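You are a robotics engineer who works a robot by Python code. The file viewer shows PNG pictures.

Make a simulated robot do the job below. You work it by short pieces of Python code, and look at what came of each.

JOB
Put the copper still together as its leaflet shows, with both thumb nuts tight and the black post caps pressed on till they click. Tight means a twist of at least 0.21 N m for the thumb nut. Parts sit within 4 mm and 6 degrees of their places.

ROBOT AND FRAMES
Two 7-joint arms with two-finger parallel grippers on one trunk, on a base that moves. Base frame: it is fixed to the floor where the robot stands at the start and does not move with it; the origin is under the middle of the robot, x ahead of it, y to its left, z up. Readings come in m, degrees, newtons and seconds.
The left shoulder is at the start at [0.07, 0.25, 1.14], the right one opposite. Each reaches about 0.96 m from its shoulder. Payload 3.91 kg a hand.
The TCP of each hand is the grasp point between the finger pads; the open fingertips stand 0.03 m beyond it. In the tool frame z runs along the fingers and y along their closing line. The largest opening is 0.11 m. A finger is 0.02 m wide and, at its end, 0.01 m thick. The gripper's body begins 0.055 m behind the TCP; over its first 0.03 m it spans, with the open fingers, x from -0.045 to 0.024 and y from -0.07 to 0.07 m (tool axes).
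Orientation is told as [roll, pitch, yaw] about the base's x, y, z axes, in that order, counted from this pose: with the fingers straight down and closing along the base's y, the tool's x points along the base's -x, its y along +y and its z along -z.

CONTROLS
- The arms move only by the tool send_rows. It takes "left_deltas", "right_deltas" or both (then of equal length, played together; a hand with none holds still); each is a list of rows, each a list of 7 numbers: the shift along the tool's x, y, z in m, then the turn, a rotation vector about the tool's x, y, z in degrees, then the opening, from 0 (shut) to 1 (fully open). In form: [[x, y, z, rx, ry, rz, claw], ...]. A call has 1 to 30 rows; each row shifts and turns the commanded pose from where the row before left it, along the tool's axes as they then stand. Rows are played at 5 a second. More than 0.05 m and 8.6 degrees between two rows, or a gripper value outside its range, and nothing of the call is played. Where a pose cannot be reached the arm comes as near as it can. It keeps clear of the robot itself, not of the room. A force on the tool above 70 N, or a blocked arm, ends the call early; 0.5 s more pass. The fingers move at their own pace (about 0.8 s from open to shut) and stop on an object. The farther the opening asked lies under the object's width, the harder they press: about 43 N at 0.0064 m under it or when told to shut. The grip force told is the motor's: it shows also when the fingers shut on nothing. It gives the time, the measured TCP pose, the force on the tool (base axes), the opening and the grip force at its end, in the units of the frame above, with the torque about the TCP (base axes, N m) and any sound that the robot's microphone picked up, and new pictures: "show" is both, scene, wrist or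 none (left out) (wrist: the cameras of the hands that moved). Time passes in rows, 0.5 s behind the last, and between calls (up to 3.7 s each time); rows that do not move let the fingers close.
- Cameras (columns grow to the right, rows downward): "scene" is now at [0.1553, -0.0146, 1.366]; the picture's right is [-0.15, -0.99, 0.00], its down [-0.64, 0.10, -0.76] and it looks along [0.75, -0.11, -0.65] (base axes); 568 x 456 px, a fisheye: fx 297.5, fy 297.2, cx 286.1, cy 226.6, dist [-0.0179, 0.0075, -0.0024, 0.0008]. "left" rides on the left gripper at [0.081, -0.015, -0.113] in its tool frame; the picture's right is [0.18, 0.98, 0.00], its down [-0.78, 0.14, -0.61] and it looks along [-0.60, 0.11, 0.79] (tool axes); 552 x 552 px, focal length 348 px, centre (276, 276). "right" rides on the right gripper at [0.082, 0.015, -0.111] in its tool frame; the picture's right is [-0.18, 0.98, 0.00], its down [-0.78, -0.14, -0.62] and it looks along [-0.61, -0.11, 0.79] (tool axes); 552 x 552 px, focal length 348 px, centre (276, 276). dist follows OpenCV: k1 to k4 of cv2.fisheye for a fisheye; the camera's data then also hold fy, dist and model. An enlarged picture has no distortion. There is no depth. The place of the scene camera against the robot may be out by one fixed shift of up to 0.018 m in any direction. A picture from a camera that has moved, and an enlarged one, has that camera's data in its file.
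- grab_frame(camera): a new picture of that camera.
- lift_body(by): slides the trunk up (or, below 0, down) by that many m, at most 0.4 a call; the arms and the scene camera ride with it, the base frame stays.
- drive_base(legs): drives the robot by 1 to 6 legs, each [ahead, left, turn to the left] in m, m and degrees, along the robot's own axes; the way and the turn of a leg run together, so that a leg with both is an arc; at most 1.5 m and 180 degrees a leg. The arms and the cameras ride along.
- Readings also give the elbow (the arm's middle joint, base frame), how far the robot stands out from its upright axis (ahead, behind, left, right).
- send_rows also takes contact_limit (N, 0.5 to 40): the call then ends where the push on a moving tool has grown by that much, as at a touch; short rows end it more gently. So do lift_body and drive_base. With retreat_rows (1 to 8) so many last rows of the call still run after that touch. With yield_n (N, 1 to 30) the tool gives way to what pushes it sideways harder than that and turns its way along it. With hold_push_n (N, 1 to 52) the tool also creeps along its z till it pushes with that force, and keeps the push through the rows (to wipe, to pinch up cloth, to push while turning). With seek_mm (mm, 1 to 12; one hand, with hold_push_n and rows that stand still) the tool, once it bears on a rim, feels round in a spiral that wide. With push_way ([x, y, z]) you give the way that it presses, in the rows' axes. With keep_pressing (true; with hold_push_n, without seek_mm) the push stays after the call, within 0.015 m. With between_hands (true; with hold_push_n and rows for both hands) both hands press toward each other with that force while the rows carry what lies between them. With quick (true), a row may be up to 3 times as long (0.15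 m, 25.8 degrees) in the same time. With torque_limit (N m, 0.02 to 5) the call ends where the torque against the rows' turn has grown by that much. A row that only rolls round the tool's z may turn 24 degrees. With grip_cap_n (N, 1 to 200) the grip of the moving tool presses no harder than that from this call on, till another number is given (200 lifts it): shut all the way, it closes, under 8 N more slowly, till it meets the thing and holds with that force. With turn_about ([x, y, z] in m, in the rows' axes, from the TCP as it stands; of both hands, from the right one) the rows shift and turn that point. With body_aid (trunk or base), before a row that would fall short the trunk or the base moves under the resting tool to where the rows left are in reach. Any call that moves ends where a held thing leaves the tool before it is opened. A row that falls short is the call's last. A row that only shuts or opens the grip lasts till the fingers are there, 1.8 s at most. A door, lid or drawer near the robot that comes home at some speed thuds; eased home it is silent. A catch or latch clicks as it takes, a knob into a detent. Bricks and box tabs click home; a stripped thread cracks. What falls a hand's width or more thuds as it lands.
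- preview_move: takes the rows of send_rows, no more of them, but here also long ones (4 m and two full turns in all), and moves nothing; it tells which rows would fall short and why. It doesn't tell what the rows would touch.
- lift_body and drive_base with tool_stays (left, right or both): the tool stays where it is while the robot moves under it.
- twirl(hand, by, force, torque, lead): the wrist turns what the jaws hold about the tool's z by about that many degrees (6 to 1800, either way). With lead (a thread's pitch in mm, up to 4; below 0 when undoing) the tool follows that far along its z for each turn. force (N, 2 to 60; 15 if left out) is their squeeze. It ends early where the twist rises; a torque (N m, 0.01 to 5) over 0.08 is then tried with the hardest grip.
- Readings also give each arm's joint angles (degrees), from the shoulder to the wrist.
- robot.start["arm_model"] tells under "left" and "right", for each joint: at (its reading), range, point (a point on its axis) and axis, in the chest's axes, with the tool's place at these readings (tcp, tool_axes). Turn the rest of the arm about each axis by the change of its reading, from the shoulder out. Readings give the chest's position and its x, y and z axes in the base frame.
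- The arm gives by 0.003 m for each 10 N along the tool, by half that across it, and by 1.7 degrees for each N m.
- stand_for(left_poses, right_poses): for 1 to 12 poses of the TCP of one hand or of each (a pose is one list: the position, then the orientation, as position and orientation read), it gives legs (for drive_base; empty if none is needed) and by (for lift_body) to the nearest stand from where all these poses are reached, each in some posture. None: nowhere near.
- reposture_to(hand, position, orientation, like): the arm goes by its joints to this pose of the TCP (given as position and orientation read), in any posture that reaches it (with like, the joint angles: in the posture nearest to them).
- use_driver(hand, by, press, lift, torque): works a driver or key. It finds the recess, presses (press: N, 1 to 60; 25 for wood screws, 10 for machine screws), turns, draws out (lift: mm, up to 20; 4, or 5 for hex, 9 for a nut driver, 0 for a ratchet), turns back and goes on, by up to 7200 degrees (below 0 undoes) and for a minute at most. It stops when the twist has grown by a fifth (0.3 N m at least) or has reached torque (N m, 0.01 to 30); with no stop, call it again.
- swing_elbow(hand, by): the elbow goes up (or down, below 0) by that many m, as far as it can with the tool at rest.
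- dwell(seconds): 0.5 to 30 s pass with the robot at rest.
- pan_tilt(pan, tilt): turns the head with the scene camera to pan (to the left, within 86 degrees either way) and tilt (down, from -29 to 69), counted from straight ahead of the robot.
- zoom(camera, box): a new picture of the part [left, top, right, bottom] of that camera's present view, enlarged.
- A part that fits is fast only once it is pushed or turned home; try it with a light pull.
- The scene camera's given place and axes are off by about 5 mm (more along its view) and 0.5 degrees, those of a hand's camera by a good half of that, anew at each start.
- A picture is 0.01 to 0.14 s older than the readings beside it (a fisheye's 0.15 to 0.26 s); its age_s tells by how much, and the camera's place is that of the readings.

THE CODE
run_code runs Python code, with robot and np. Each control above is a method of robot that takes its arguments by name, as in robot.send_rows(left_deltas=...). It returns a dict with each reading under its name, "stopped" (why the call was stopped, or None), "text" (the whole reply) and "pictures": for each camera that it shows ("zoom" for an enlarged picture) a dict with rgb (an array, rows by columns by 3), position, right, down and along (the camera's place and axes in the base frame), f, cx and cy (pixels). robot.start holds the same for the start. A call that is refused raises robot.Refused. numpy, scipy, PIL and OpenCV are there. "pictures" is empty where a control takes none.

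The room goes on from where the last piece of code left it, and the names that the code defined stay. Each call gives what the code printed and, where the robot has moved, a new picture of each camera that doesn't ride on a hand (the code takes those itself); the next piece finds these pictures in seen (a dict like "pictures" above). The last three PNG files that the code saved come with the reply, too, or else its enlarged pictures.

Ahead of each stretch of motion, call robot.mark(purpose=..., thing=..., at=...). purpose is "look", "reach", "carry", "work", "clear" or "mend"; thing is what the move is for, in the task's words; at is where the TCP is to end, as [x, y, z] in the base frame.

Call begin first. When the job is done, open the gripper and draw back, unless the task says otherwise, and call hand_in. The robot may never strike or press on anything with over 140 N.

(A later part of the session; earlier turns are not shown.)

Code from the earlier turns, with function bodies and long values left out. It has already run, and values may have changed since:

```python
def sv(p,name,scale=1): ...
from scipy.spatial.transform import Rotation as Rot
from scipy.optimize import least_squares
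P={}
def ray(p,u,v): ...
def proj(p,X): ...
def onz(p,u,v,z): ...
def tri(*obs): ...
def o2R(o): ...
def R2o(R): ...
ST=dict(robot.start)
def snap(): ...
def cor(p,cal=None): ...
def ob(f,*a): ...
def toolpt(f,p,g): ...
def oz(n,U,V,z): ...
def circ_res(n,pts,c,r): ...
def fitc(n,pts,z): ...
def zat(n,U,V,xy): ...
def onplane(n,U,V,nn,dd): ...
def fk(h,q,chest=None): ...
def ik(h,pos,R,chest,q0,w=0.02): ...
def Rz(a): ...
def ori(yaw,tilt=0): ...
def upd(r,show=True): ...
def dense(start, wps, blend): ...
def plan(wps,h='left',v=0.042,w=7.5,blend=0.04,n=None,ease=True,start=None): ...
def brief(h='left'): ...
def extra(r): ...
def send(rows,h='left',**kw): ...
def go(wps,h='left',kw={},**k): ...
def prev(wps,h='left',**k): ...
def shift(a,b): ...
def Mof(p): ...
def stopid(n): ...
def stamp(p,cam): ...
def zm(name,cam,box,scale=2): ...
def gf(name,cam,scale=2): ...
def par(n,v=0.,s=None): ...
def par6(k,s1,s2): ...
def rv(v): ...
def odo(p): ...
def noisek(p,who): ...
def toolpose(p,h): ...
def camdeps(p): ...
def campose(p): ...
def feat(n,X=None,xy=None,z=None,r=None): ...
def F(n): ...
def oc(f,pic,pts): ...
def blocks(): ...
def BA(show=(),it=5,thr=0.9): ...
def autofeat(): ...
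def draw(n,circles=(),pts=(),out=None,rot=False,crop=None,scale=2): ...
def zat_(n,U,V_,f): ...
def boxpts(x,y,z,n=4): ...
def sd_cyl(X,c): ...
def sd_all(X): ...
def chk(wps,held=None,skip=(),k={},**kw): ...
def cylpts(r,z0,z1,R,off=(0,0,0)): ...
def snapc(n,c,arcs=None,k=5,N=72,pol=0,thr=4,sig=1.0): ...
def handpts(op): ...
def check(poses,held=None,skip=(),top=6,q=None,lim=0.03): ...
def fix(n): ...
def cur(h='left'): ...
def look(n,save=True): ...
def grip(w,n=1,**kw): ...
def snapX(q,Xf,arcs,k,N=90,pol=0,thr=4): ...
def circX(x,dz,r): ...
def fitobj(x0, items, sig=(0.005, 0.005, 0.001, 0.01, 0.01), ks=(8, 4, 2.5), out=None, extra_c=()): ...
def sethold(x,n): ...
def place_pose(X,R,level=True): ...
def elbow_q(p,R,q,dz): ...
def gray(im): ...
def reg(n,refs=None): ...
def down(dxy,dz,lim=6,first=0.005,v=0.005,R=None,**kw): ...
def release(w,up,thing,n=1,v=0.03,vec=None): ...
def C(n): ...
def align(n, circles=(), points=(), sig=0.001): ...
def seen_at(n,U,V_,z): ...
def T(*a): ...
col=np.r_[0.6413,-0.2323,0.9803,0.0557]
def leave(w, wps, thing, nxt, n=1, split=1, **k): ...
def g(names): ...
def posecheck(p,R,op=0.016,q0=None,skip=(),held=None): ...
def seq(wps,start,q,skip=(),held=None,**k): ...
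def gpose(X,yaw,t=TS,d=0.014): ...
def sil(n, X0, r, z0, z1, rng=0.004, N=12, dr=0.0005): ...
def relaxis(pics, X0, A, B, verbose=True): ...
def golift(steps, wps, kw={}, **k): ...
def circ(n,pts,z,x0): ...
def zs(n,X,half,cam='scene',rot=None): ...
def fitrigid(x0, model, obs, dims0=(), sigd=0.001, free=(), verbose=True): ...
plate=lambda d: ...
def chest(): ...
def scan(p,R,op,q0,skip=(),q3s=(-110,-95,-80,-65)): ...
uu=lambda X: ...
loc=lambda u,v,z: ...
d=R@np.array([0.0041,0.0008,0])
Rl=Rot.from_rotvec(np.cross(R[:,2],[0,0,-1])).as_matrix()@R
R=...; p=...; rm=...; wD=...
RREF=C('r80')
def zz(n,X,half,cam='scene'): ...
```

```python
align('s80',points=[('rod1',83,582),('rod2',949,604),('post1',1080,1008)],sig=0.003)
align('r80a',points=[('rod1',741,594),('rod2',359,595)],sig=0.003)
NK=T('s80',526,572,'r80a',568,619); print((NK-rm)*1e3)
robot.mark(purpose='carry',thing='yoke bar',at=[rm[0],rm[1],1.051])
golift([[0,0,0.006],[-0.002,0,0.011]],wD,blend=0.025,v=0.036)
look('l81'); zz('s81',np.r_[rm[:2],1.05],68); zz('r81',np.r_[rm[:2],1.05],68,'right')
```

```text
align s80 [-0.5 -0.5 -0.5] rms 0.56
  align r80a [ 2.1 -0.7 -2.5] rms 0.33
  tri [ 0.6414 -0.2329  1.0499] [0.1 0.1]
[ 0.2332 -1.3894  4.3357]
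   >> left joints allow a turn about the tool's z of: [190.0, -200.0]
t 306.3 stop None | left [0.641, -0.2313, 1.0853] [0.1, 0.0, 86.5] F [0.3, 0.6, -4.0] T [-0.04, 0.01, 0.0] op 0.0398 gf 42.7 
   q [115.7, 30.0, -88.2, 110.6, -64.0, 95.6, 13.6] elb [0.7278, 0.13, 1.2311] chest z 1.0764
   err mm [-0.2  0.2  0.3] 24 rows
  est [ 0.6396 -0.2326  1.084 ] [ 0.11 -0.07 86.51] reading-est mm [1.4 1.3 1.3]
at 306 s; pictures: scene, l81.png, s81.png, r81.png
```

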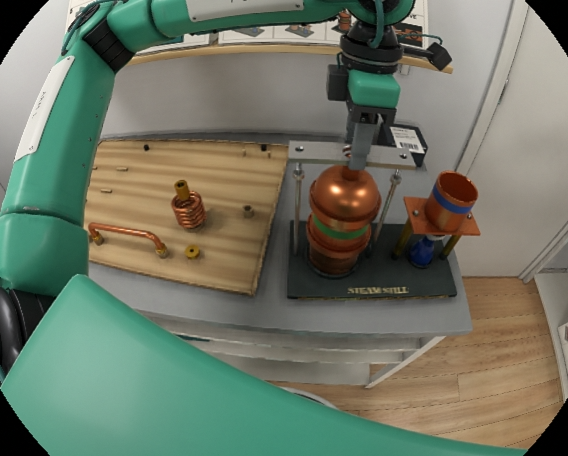

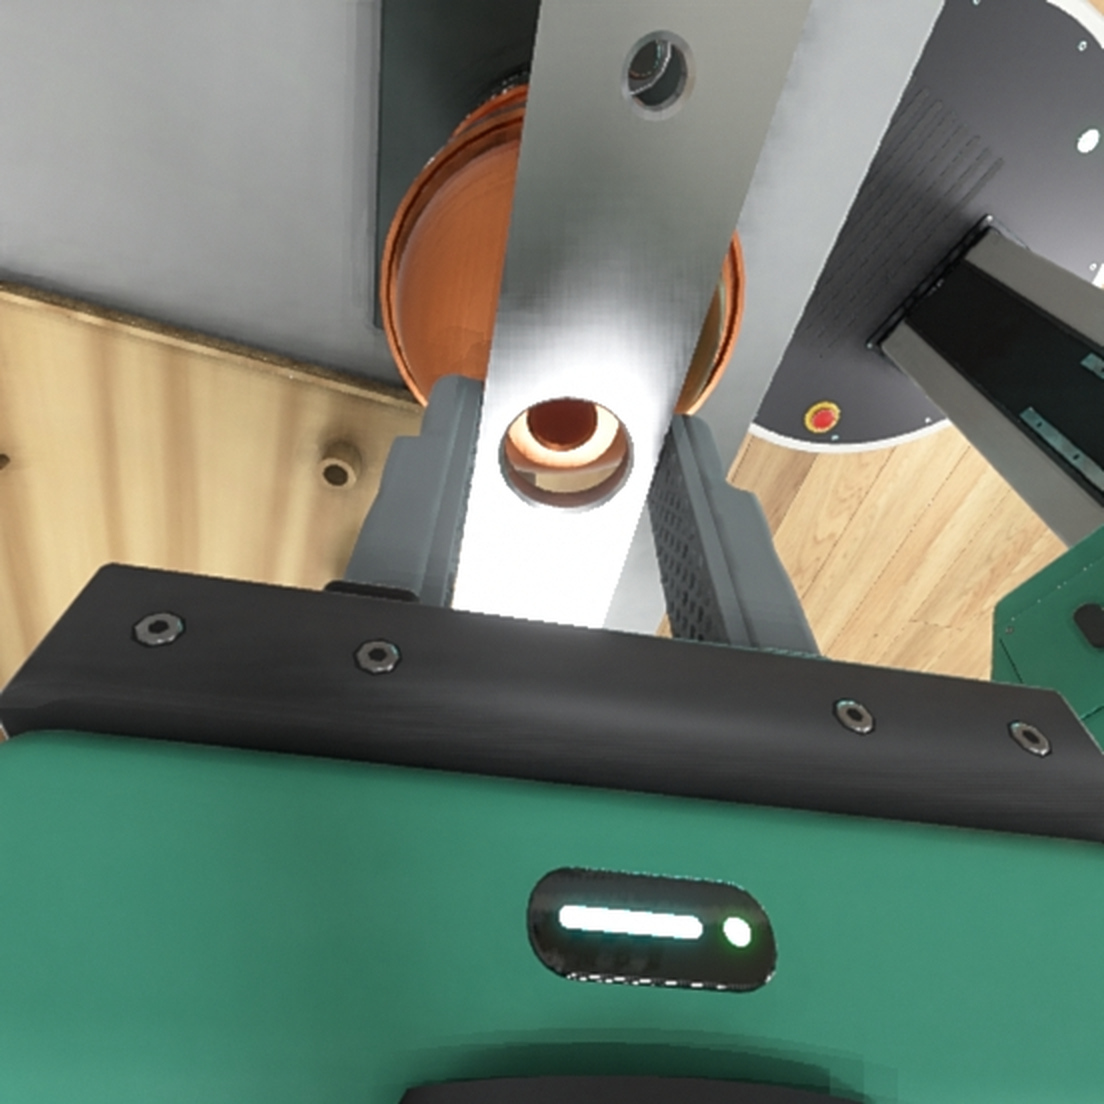

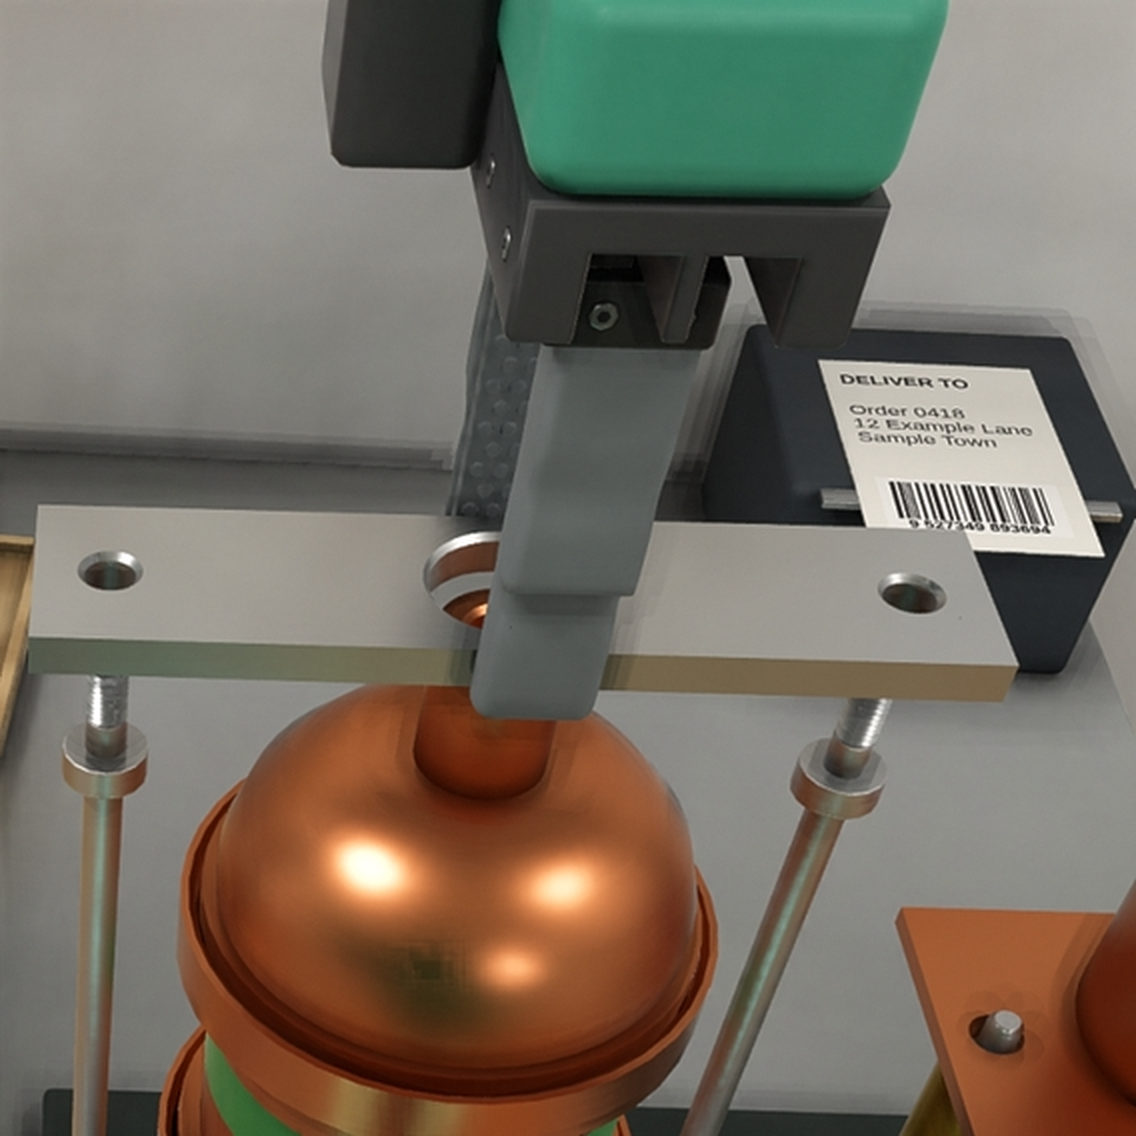

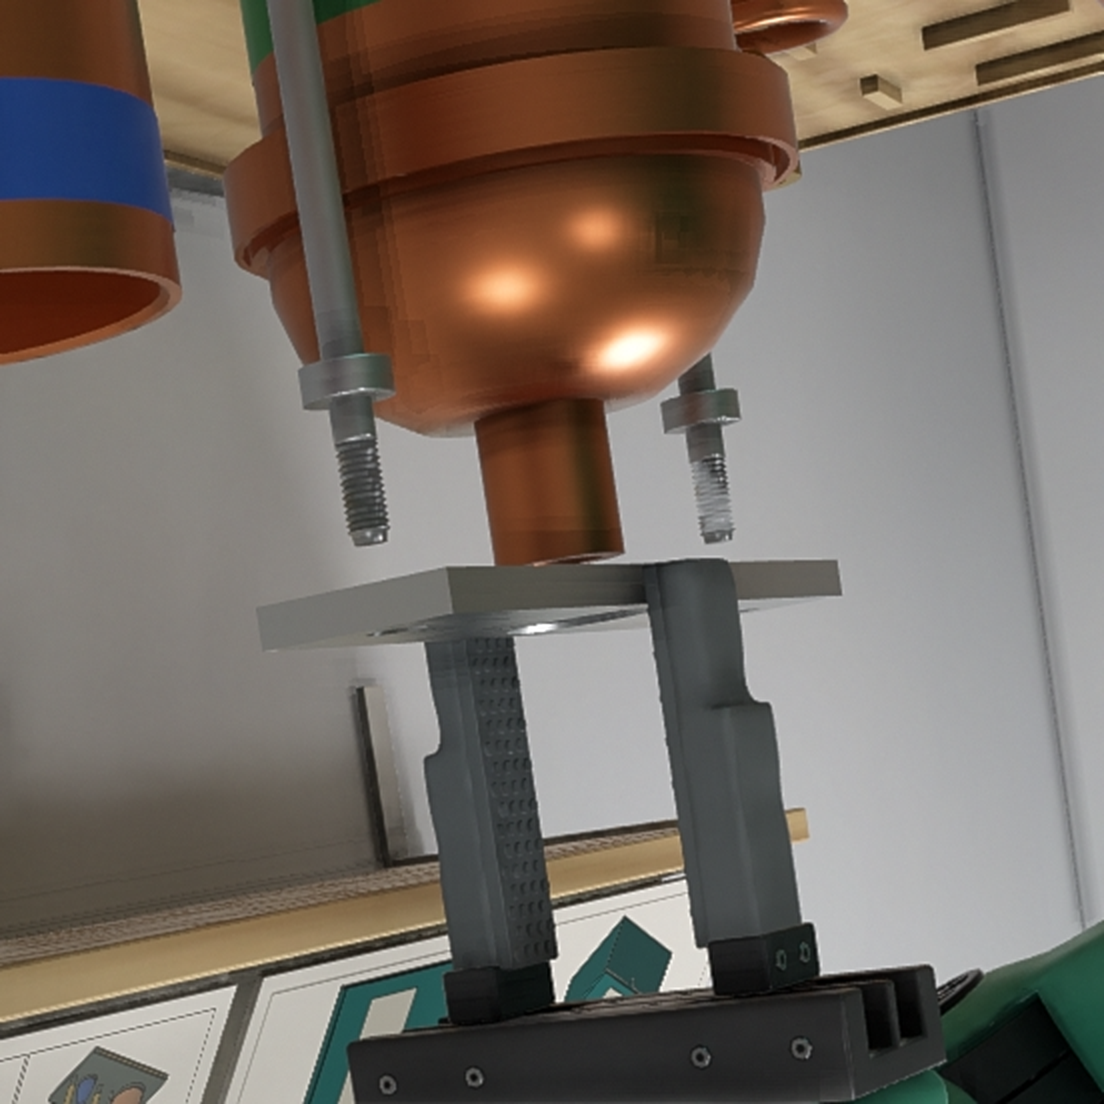

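```python
def onaxis(n,U_,V_,xy):
    s=least_squares(lambda z:proj(C(n),np.r_[xy,z[0]])-[U_/2,V_/2],[1.02]); print('  z',s.x.round(4),s.fun.round(1)); return np.r_[xy,s.x[0]]
c1=onaxis('s80',77,702,F('rod1')[:2]); c2=onaxis('s80',898,727,F('rod2')[:2])
align('s81',points=[(c1,105,746),(c2,840,769),('post1',1008,1021)],sig=0.003)
align('r81',points=[('rod1',718,539),('rod2',371,541)],sig=0.003)
yoke=lambda d:dict(H1=(0.0722,0,0),H2=(-0.0722,0,0),C=(0,0,0),FL=(d[0],d[1],0),BL=(d[0],-d[1],0),FR=(-d[0],d[1],0),BR=(-d[0],-d[1],0),FRb=(-d[0],d[1],-d[2]),BRb=(-d[0],-d[1],-d[2]),FLb=(d[0],d[1],-d[2]))
obs=[('s81','BL',37,505),('s81','FL',29,638),('s81','FR',1018,664),('s81','BR',967,533),('s81','H1',111,571),('s81','H2',912,593),('s81','FRb',1002,700),('s81','FLb',27,673),
     ('r81','FR',453,614),('r81','FRb',447,567),('r81','BR',262,650),('r81','BRb',256,607),('r81','FL',841,595),('r81','FLb',837,560),
     ('l81','H2',659,76),('l81','C',567,455)]
tp,Rpl,M=fitrigid(np.r_[rm[:2],1.064,0,0,np.radians(86.5)],yoke,obs,(0.086,0.02,0.008),free=('l81',))
e=[tp+Rpl@np.array(M[k])-f for k,f in(('H1',F('rod1')),('H2',F('rod2')),('C',NK))]; print(np.round(np.array(e)*1e3,2))
```

```text
z [1.0195] [-0.1 -0. ]
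  z [1.019] [0.6 0.2]
  align s81 [ 0.3 -0.7 -1.2] rms 0.57
  align r81 [-0.7 -0.1 -0.6] rms 0.12
  pose [ 0.6397 -0.2307  1.0617] tilt [-0.15  0.21] yaw 86.02 dims [0.0861 0.0199 0.0078] cam [0.2 0.1 1.8]
  res mm [('s81', 'BL', 0.1, 0.1), ('s81', 'FL', -0.1, -0.4), ('s81', 'FR', 0.2, 0.1), ('s81', 'BR', -0.5, -0.5), ('s81', 'H1', -0.3, -0.1), ('s81', 'H2', 0.1, 0.0), ('s81', 'FRb', 0.2, 0.1), ('s81', 'FLb', 0.2, -0.2), ('r81', 'FR', -0.0, -0.2), ('r81', 'FRb', -0.1, 0.1), ('r81', 'BR', 0.1, -0.0), ('r81', 'BRb', 0.0, -0.1), ('r81', 'FL', 0.1, -0.2), ('r81', 'FLb', -0.0, -0.2), ('l81', 'H2', 0.0, -0.1), ('l81', 'C', -0.0, 0.1)]
[[-0.89  0.71 16.  ]
 [-2.14  0.81 16.32]
 [-1.75  2.15 11.82]]
at 306 s; pictures: none, as the robot has not moved
```

```python
p0,R,_=cur(); Rn=Rot.from_euler('z',0.5,degrees=True).as_matrix()@R
down((0.0016,-0.0015),0.039,lim=7,first=0.0005,v=0.004,R=Rn)
look('l82'); print((cur()[0]-p0)*1e3); zz('s82',np.r_[rm[:2],1.04],68); zz('r82',np.r_[rm[:2],1.04],68,'right')
```

```text
>> left joints allow a turn about the tool's z of: [190.0, -200.0]
   >> stopped in row 4 (left hand): the force on the tool changed by as much as was asked; the commanded pose now lies on the row's line, as far along as the tool got
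t 307.6 stop stopped in row 4 (left hand): the force on the tool changed by as much as was asked; the commanded pose now lies on the row's line, as far along as the tool got | left [0.6434, -0.2342, 1.0815] [0.1, -0.2, 87.2] F [0.8, 0.2, -2.9] T [0.0, -0.01, 0.01] op 0.0398 gf 43.4 
   q [115.2, 30.1, -88.5, 110.3, -64.5, 95.5, 13.7] elb [0.7274, 0.1286, 1.227] chest z 1.0763
   err mm [ 2.2 -0.1 36.5] deg [ 0.13 -0.01  0.19] 11 rows
  est [ 0.6444 -0.2326  1.0793] [ 0.16 -0.2  87.05] reading-est mm [-1.  -1.6  2.2]
[ 4.8282 -0.0402 -4.7012]
at 308 s; pictures: scene, l82.png, s82.png, r82.png
```

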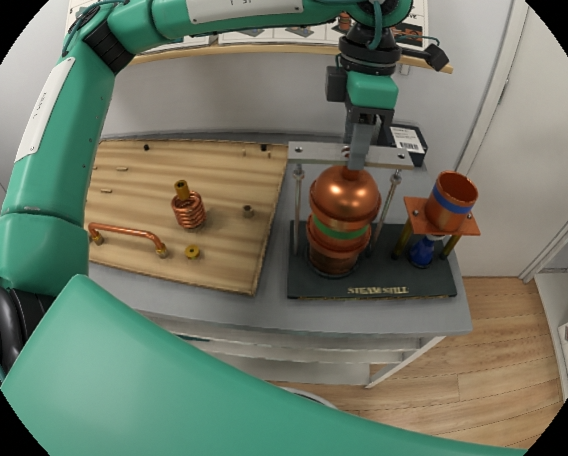

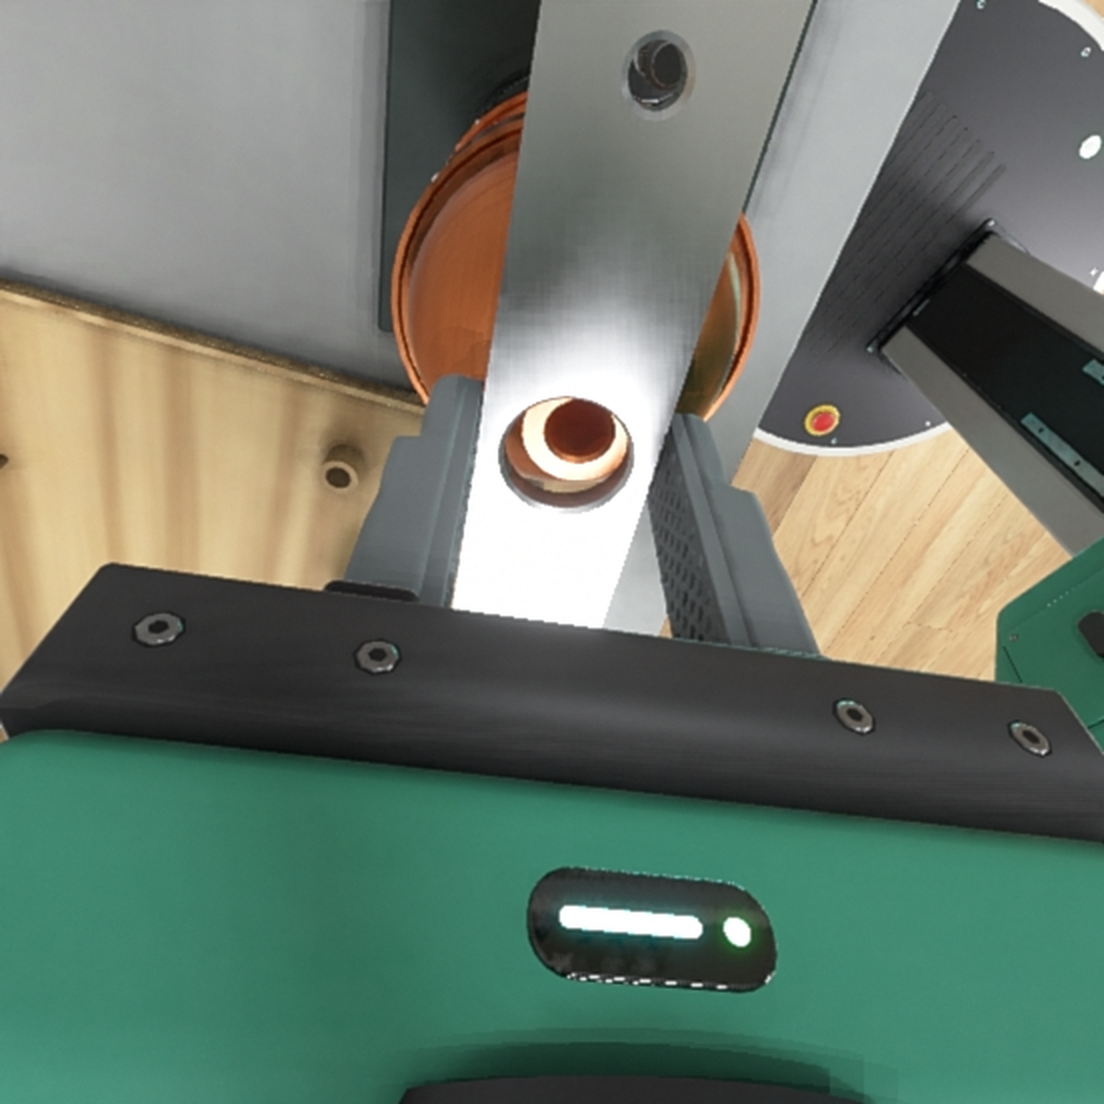

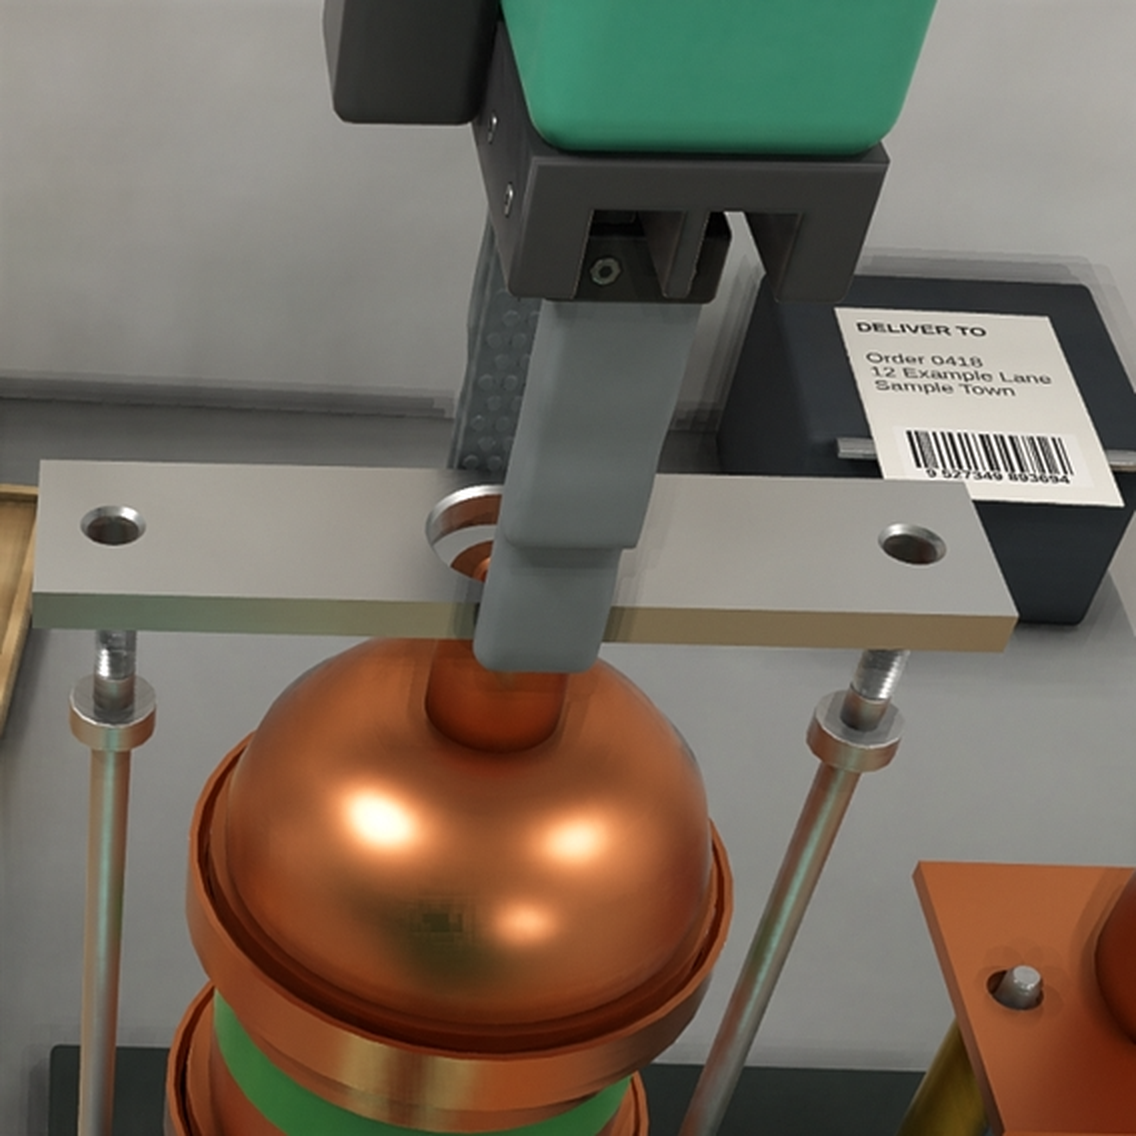

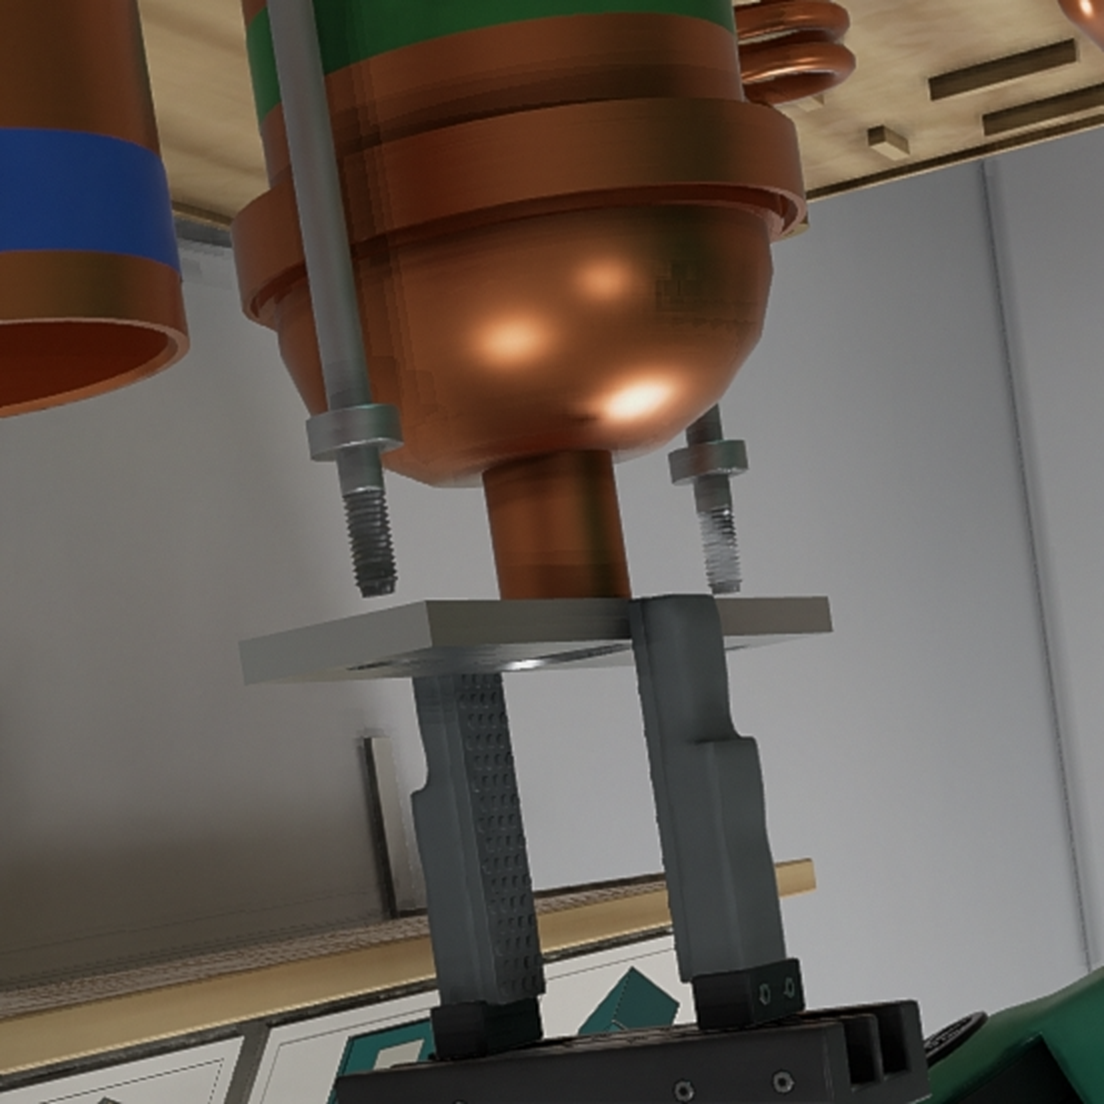

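```python
align('s82',points=[(c1,113,699),(c2,858,722),('post1',1025,976)],sig=0.003)
align('r82',points=[('rod1',725,590),('rod2',378,591)],sig=0.003)
obs=[('s82','BL',41,460),('s82','FL',33,593),('s82','FR',1017,616),('s82','BR',966,484),('s82','H1',113,525),('s82','H2',912,544),('s82','FRb',1003,651),('s82','FLb',32,627),
     ('r82','FR',432,647),('r82','FRb',426,601),('r82','BR',245,684),('r82','BRb',239,641),('r82','FL',833,631),('r82','FLb',829,597),
     ('l82','H2',659,76),('l82','C',567,455)]
tp,Rpl,M=fitrigid(np.r_[rm[:2],1.058,0,0,np.radians(86.5)],yoke,obs,(0.0861,0.0199,0.0078),free=('l82',))
e=[tp+Rpl@np.array(M[k])-f for k,f in(('H1',F('rod1')),('H2',F('rod2')),('C',NK))]; print(np.round(np.array(e)*1e3,2))
```

```text
align s82 [ 0.3 -0.7 -1. ] rms 0.25
  align r82 [-0.7 -0.1 -0.6] rms 0.16
  pose [ 0.6441 -0.2303  1.058 ] tilt [-0.03  0.05] yaw 86.59 dims [0.0861 0.02   0.0077] cam [-0.2  0.5  2.8]
  res mm [('s82', 'BL', -0.1, 0.1), ('s82', 'FL', -0.0, -0.2), ('s82', 'FR', 0.4, -0.0), ('s82', 'BR', -0.5, -0.4), ('s82', 'H1', 0.0, 0.1), ('s82', 'H2', 0.1, 0.1), ('s82', 'FRb', 0.1, 0.0), ('s82', 'FLb', 0.1, -0.0), ('r82', 'FR', 0.1, -0.2), ('r82', 'FRb', -0.0, 0.0), ('r82', 'BR', 0.1, -0.1), ('r82', 'BRb', -0.0, 0.0), ('r82', 'FL', 0.0, 0.1), ('r82', 'FLb', -0.1, -0.1), ('l82', 'H2', 0.0, -0.1), ('l82', 'C', -0.0, 0.2)]
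[[ 2.79  1.21 12.46]
 [ 2.97  1.21 12.47]
 [ 2.64  2.6   8.13]]
at 308 s; pictures: none, as the robot has not moved
```

```python
p0,R,_=cur()
go([(p0+[-0.0027,-0.0018,0.0008],R)],v=0.003,ease=False,kw=dict(contact_limit=5))
look('l83'); print((cur()[0]-p0)*1e3); zz('s83',np.r_[rm[:2],1.04],68); zz('r83',np.r_[rm[:2],1.04],68,'right')
import cv2
def track(n0,n1,pts,h=14,s=40):
    # follow clicked points (2x px) from picture n0 to n1 by template matching
    a=cv2.resize(P[n0]['rgb'],None,fx=2,fy=2,interpolation=cv2.INTER_CUBIC); b=cv2.resize(P[n1]['rgb'],None,fx=2,fy=2,interpolation=cv2.INTER_CUBIC)
    a=cv2.copyMakeBorder(a,100,100,100,100,cv2.BORDER_REPLICATE); b=cv2.copyMakeBorder(b,100,100,100,100,cv2.BORDER_REPLICATE); out=[]
    for u,v in pts:
        u,v=int(round(u))+100,int(round(v))+100; m=cv2.matchTemplate(b[v-h-s:v+h+s+1,u-h-s:u+h+s+1],a[v-h:v+h+1,u-h:u+h+1],cv2.TM_CCOEFF_NORMED); _,sc,_,(x,y)=cv2.minMaxLoc(m); out.append((u-100+x-s,v-100+y-s,round(sc,2)))
    return out
def reobs(obs,mp,h=16,thr=0.8):
    o2=[]
    for n,k,u,v in obs:
        (u2,v2,sc),=track(n,mp[n],[(u,v)],h=(40 if k in('H1','H2') and n[0]=='s' else h))
        if n[0]=='l': o2.append((mp[n],k,u,v))
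        elif sc>thr: o2.append((mp[n],k,u2,v2))
    return o2
def realign(n0,n1,points,h=30):
    tr=track(n0,n1,[p_[1:] for p_ in points],h=h); pts=[(p_[0],t_[0],t_[1]) for p_,t_ in zip(points,tr) if t_[2]>0.8]; print('  ',tr); align(n1,points=pts,sig=0.003)
APS=[(c1,113,699),(c2,858,722),('post1',1025,976)]; APR=[('rod1',725,590),('rod2',378,591)]
realign('s82','s83',APS); align('r83',points=APR,sig=0.003)
obs3=reobs(obs,dict(s82='s83',r82='r83',l82='l83'))
tp,Rpl,M=fitrigid(np.r_[rm[:2],1.058,0,0,np.radians(86.5)],yoke,obs3,(0.0861,0.0199,0.0078),free=('l83',))
e=[tp+Rpl@np.array(M[k])-f for k,f in(('H1',F('rod1')),('H2',F('rod2')),('C',NK))]; print(np.round(np.array(e)*1e3,2))
```

```text
>> left joints allow a turn about the tool's z of: [190.0, -200.0]
t 308.3 stop None | left [0.6402, -0.2342, 1.0834] [0.1, -0.2, 87.2] F [0.2, -0.5, -3.9] T [0.01, -0.03, -0.02] op 0.0398 gf 43.0 
   q [115.3, 29.7, -88.3, 110.2, -64.4, 95.5, 14.1] elb [0.7284, 0.126, 1.2307] chest z 1.0764
   err mm [-1.5  0.2  3.3] deg [-0.   -0.06  0.15] 2 rows
  est [ 0.6409 -0.2341  1.0815] [ 0.03 -0.18 87.  ] reading-est mm [-0.7 -0.1  1.9]
[-3.4719 -1.4358  2.142 ]
   [(115, 698, 0.98), (859, 722, 0.98), (1026, 975, 0.99)]
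  align s83 [ 0.1 -0.3 -0.8] rms 0.33
  align r83 [-0.8 -0.  -0.7] rms 0.16
  pose [ 0.6414 -0.2315  1.0587] tilt [0.07 0.03] yaw 86.61 dims [0.0861 0.0199 0.0072] cam [0.6 0.7 1.5]
  res mm [('s83', 'BL', -0.3, -0.2), ('s83', 'FR', 0.3, -0.2), ('s83', 'H1', -0.1, -0.3), ('s83', 'H2', -0.1, -0.3), ('s83', 'FRb', 0.1, -0.7), ('s83', 'FLb', 1.6, 0.3), ('r83', 'FR', 0.1, -0.8), ('r83', 'FRb', 0.1, -0.1), ('r83', 'BR', 0.1, -1.0), ('r83', 'BRb', 0.2, -0.1), ('r83', 'FL', 0.1, -0.2), ('r83', 'FLb', -0.2, -0.0), ('l83', 'H2', -0.1, -0.1), ('l83', 'C', 0.0, 0.2)]
[[ 0.11 -0.04 13.31]
 [ 0.36 -0.03 13.05]
 [ 0.    1.35  8.85]]
at 308 s; pictures: scene, l83.png, s83.png, r83.png
```

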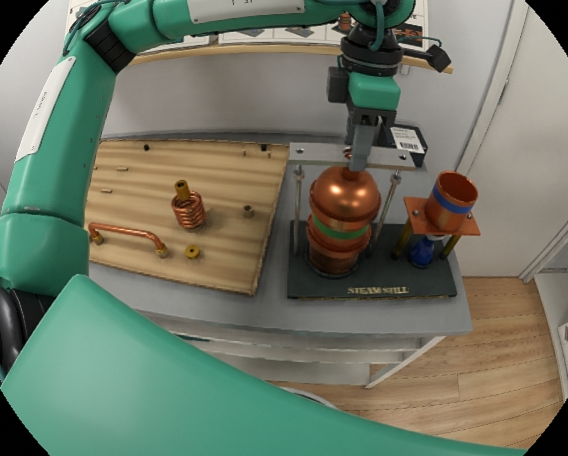

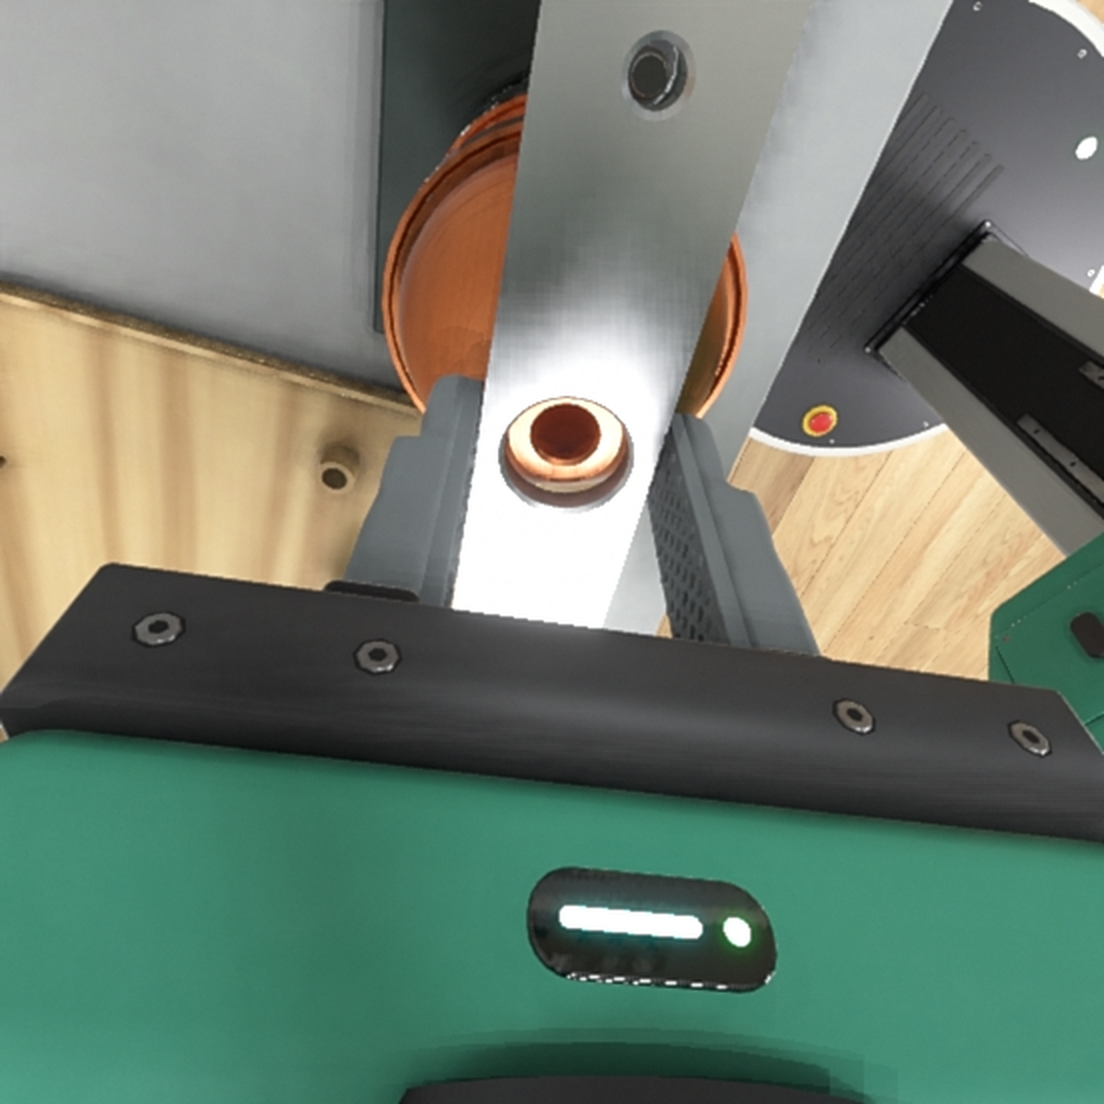

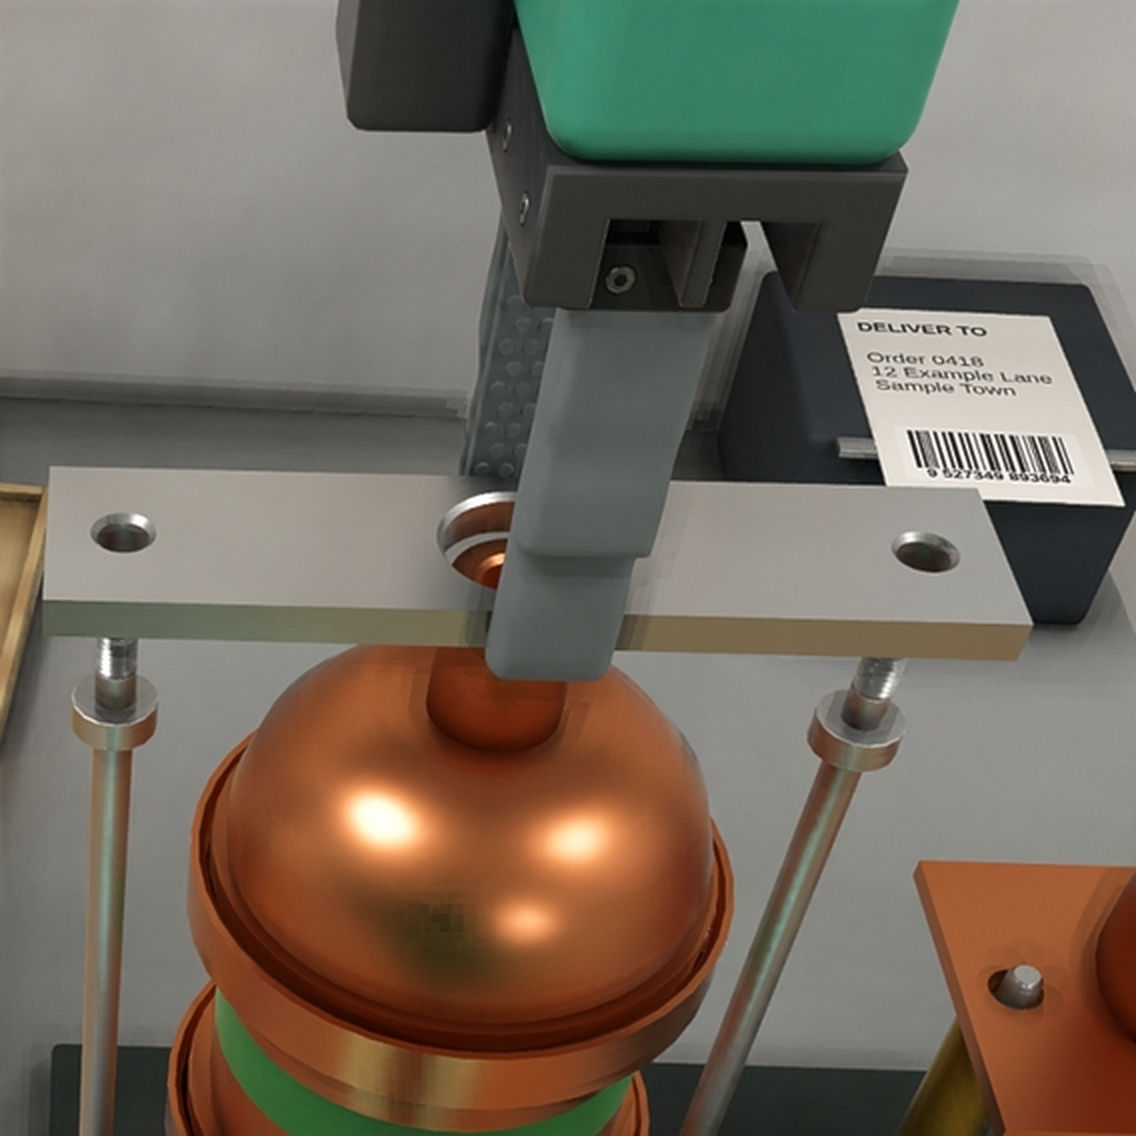

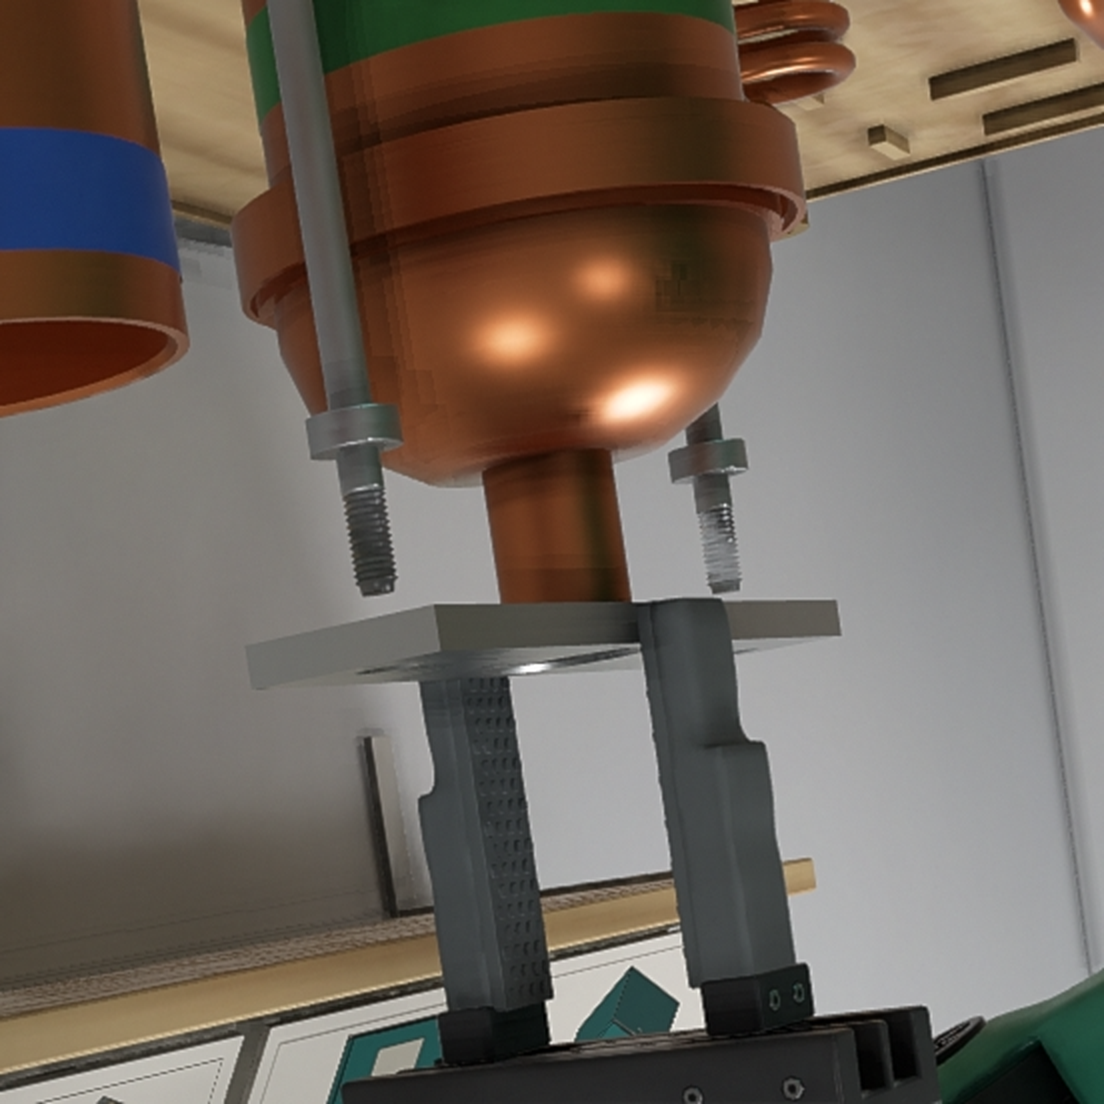

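```python
p0,R,_=cur()
down((-0.0003,-0.0007),0.037,lim=8,first=0.001,v=0.004)
look('l84'); print((cur()[0]-p0)*1e3); zz('s84',np.r_[rm[:2],1.04],68); zz('r84',np.r_[rm[:2],1.04],68,'right')
```

```text
>> left joints allow a turn about the tool's z of: [190.0, -200.0]
   >> stopped in row 9 (left hand): the force on the tool changed by as much as was asked; the commanded pose now lies on the row's line, as far along as the tool got
t 310.6 stop stopped in row 9 (left hand): the force on the tool changed by as much as was asked; the commanded pose now lies on the row's line, as far along as the tool got | left [0.6418, -0.2353, 1.0589] [0.1, -0.2, 87.2] F [1.3, 1.2, -2.6] T [0.0, -0.02, -0.03] op 0.0398 gf 43.1 
   q [113.4, 29.9, -89.3, 111.8, -66.6, 93.9, 14.8] elb [0.7344, 0.1246, 1.219] chest z 1.0762
   err mm [ 1.2 -0.5 14.4] deg [0.02 0.06 0.2 ] 10 rows
  est [ 0.6414 -0.2351  1.0572] [ 0.08 -0.17 87.03] reading-est mm [ 0.4 -0.2  1.7]
[  0.472   -1.0279 -24.308 ]
at 311 s; pictures: scene, l84.png, s84.png, r84.png
```

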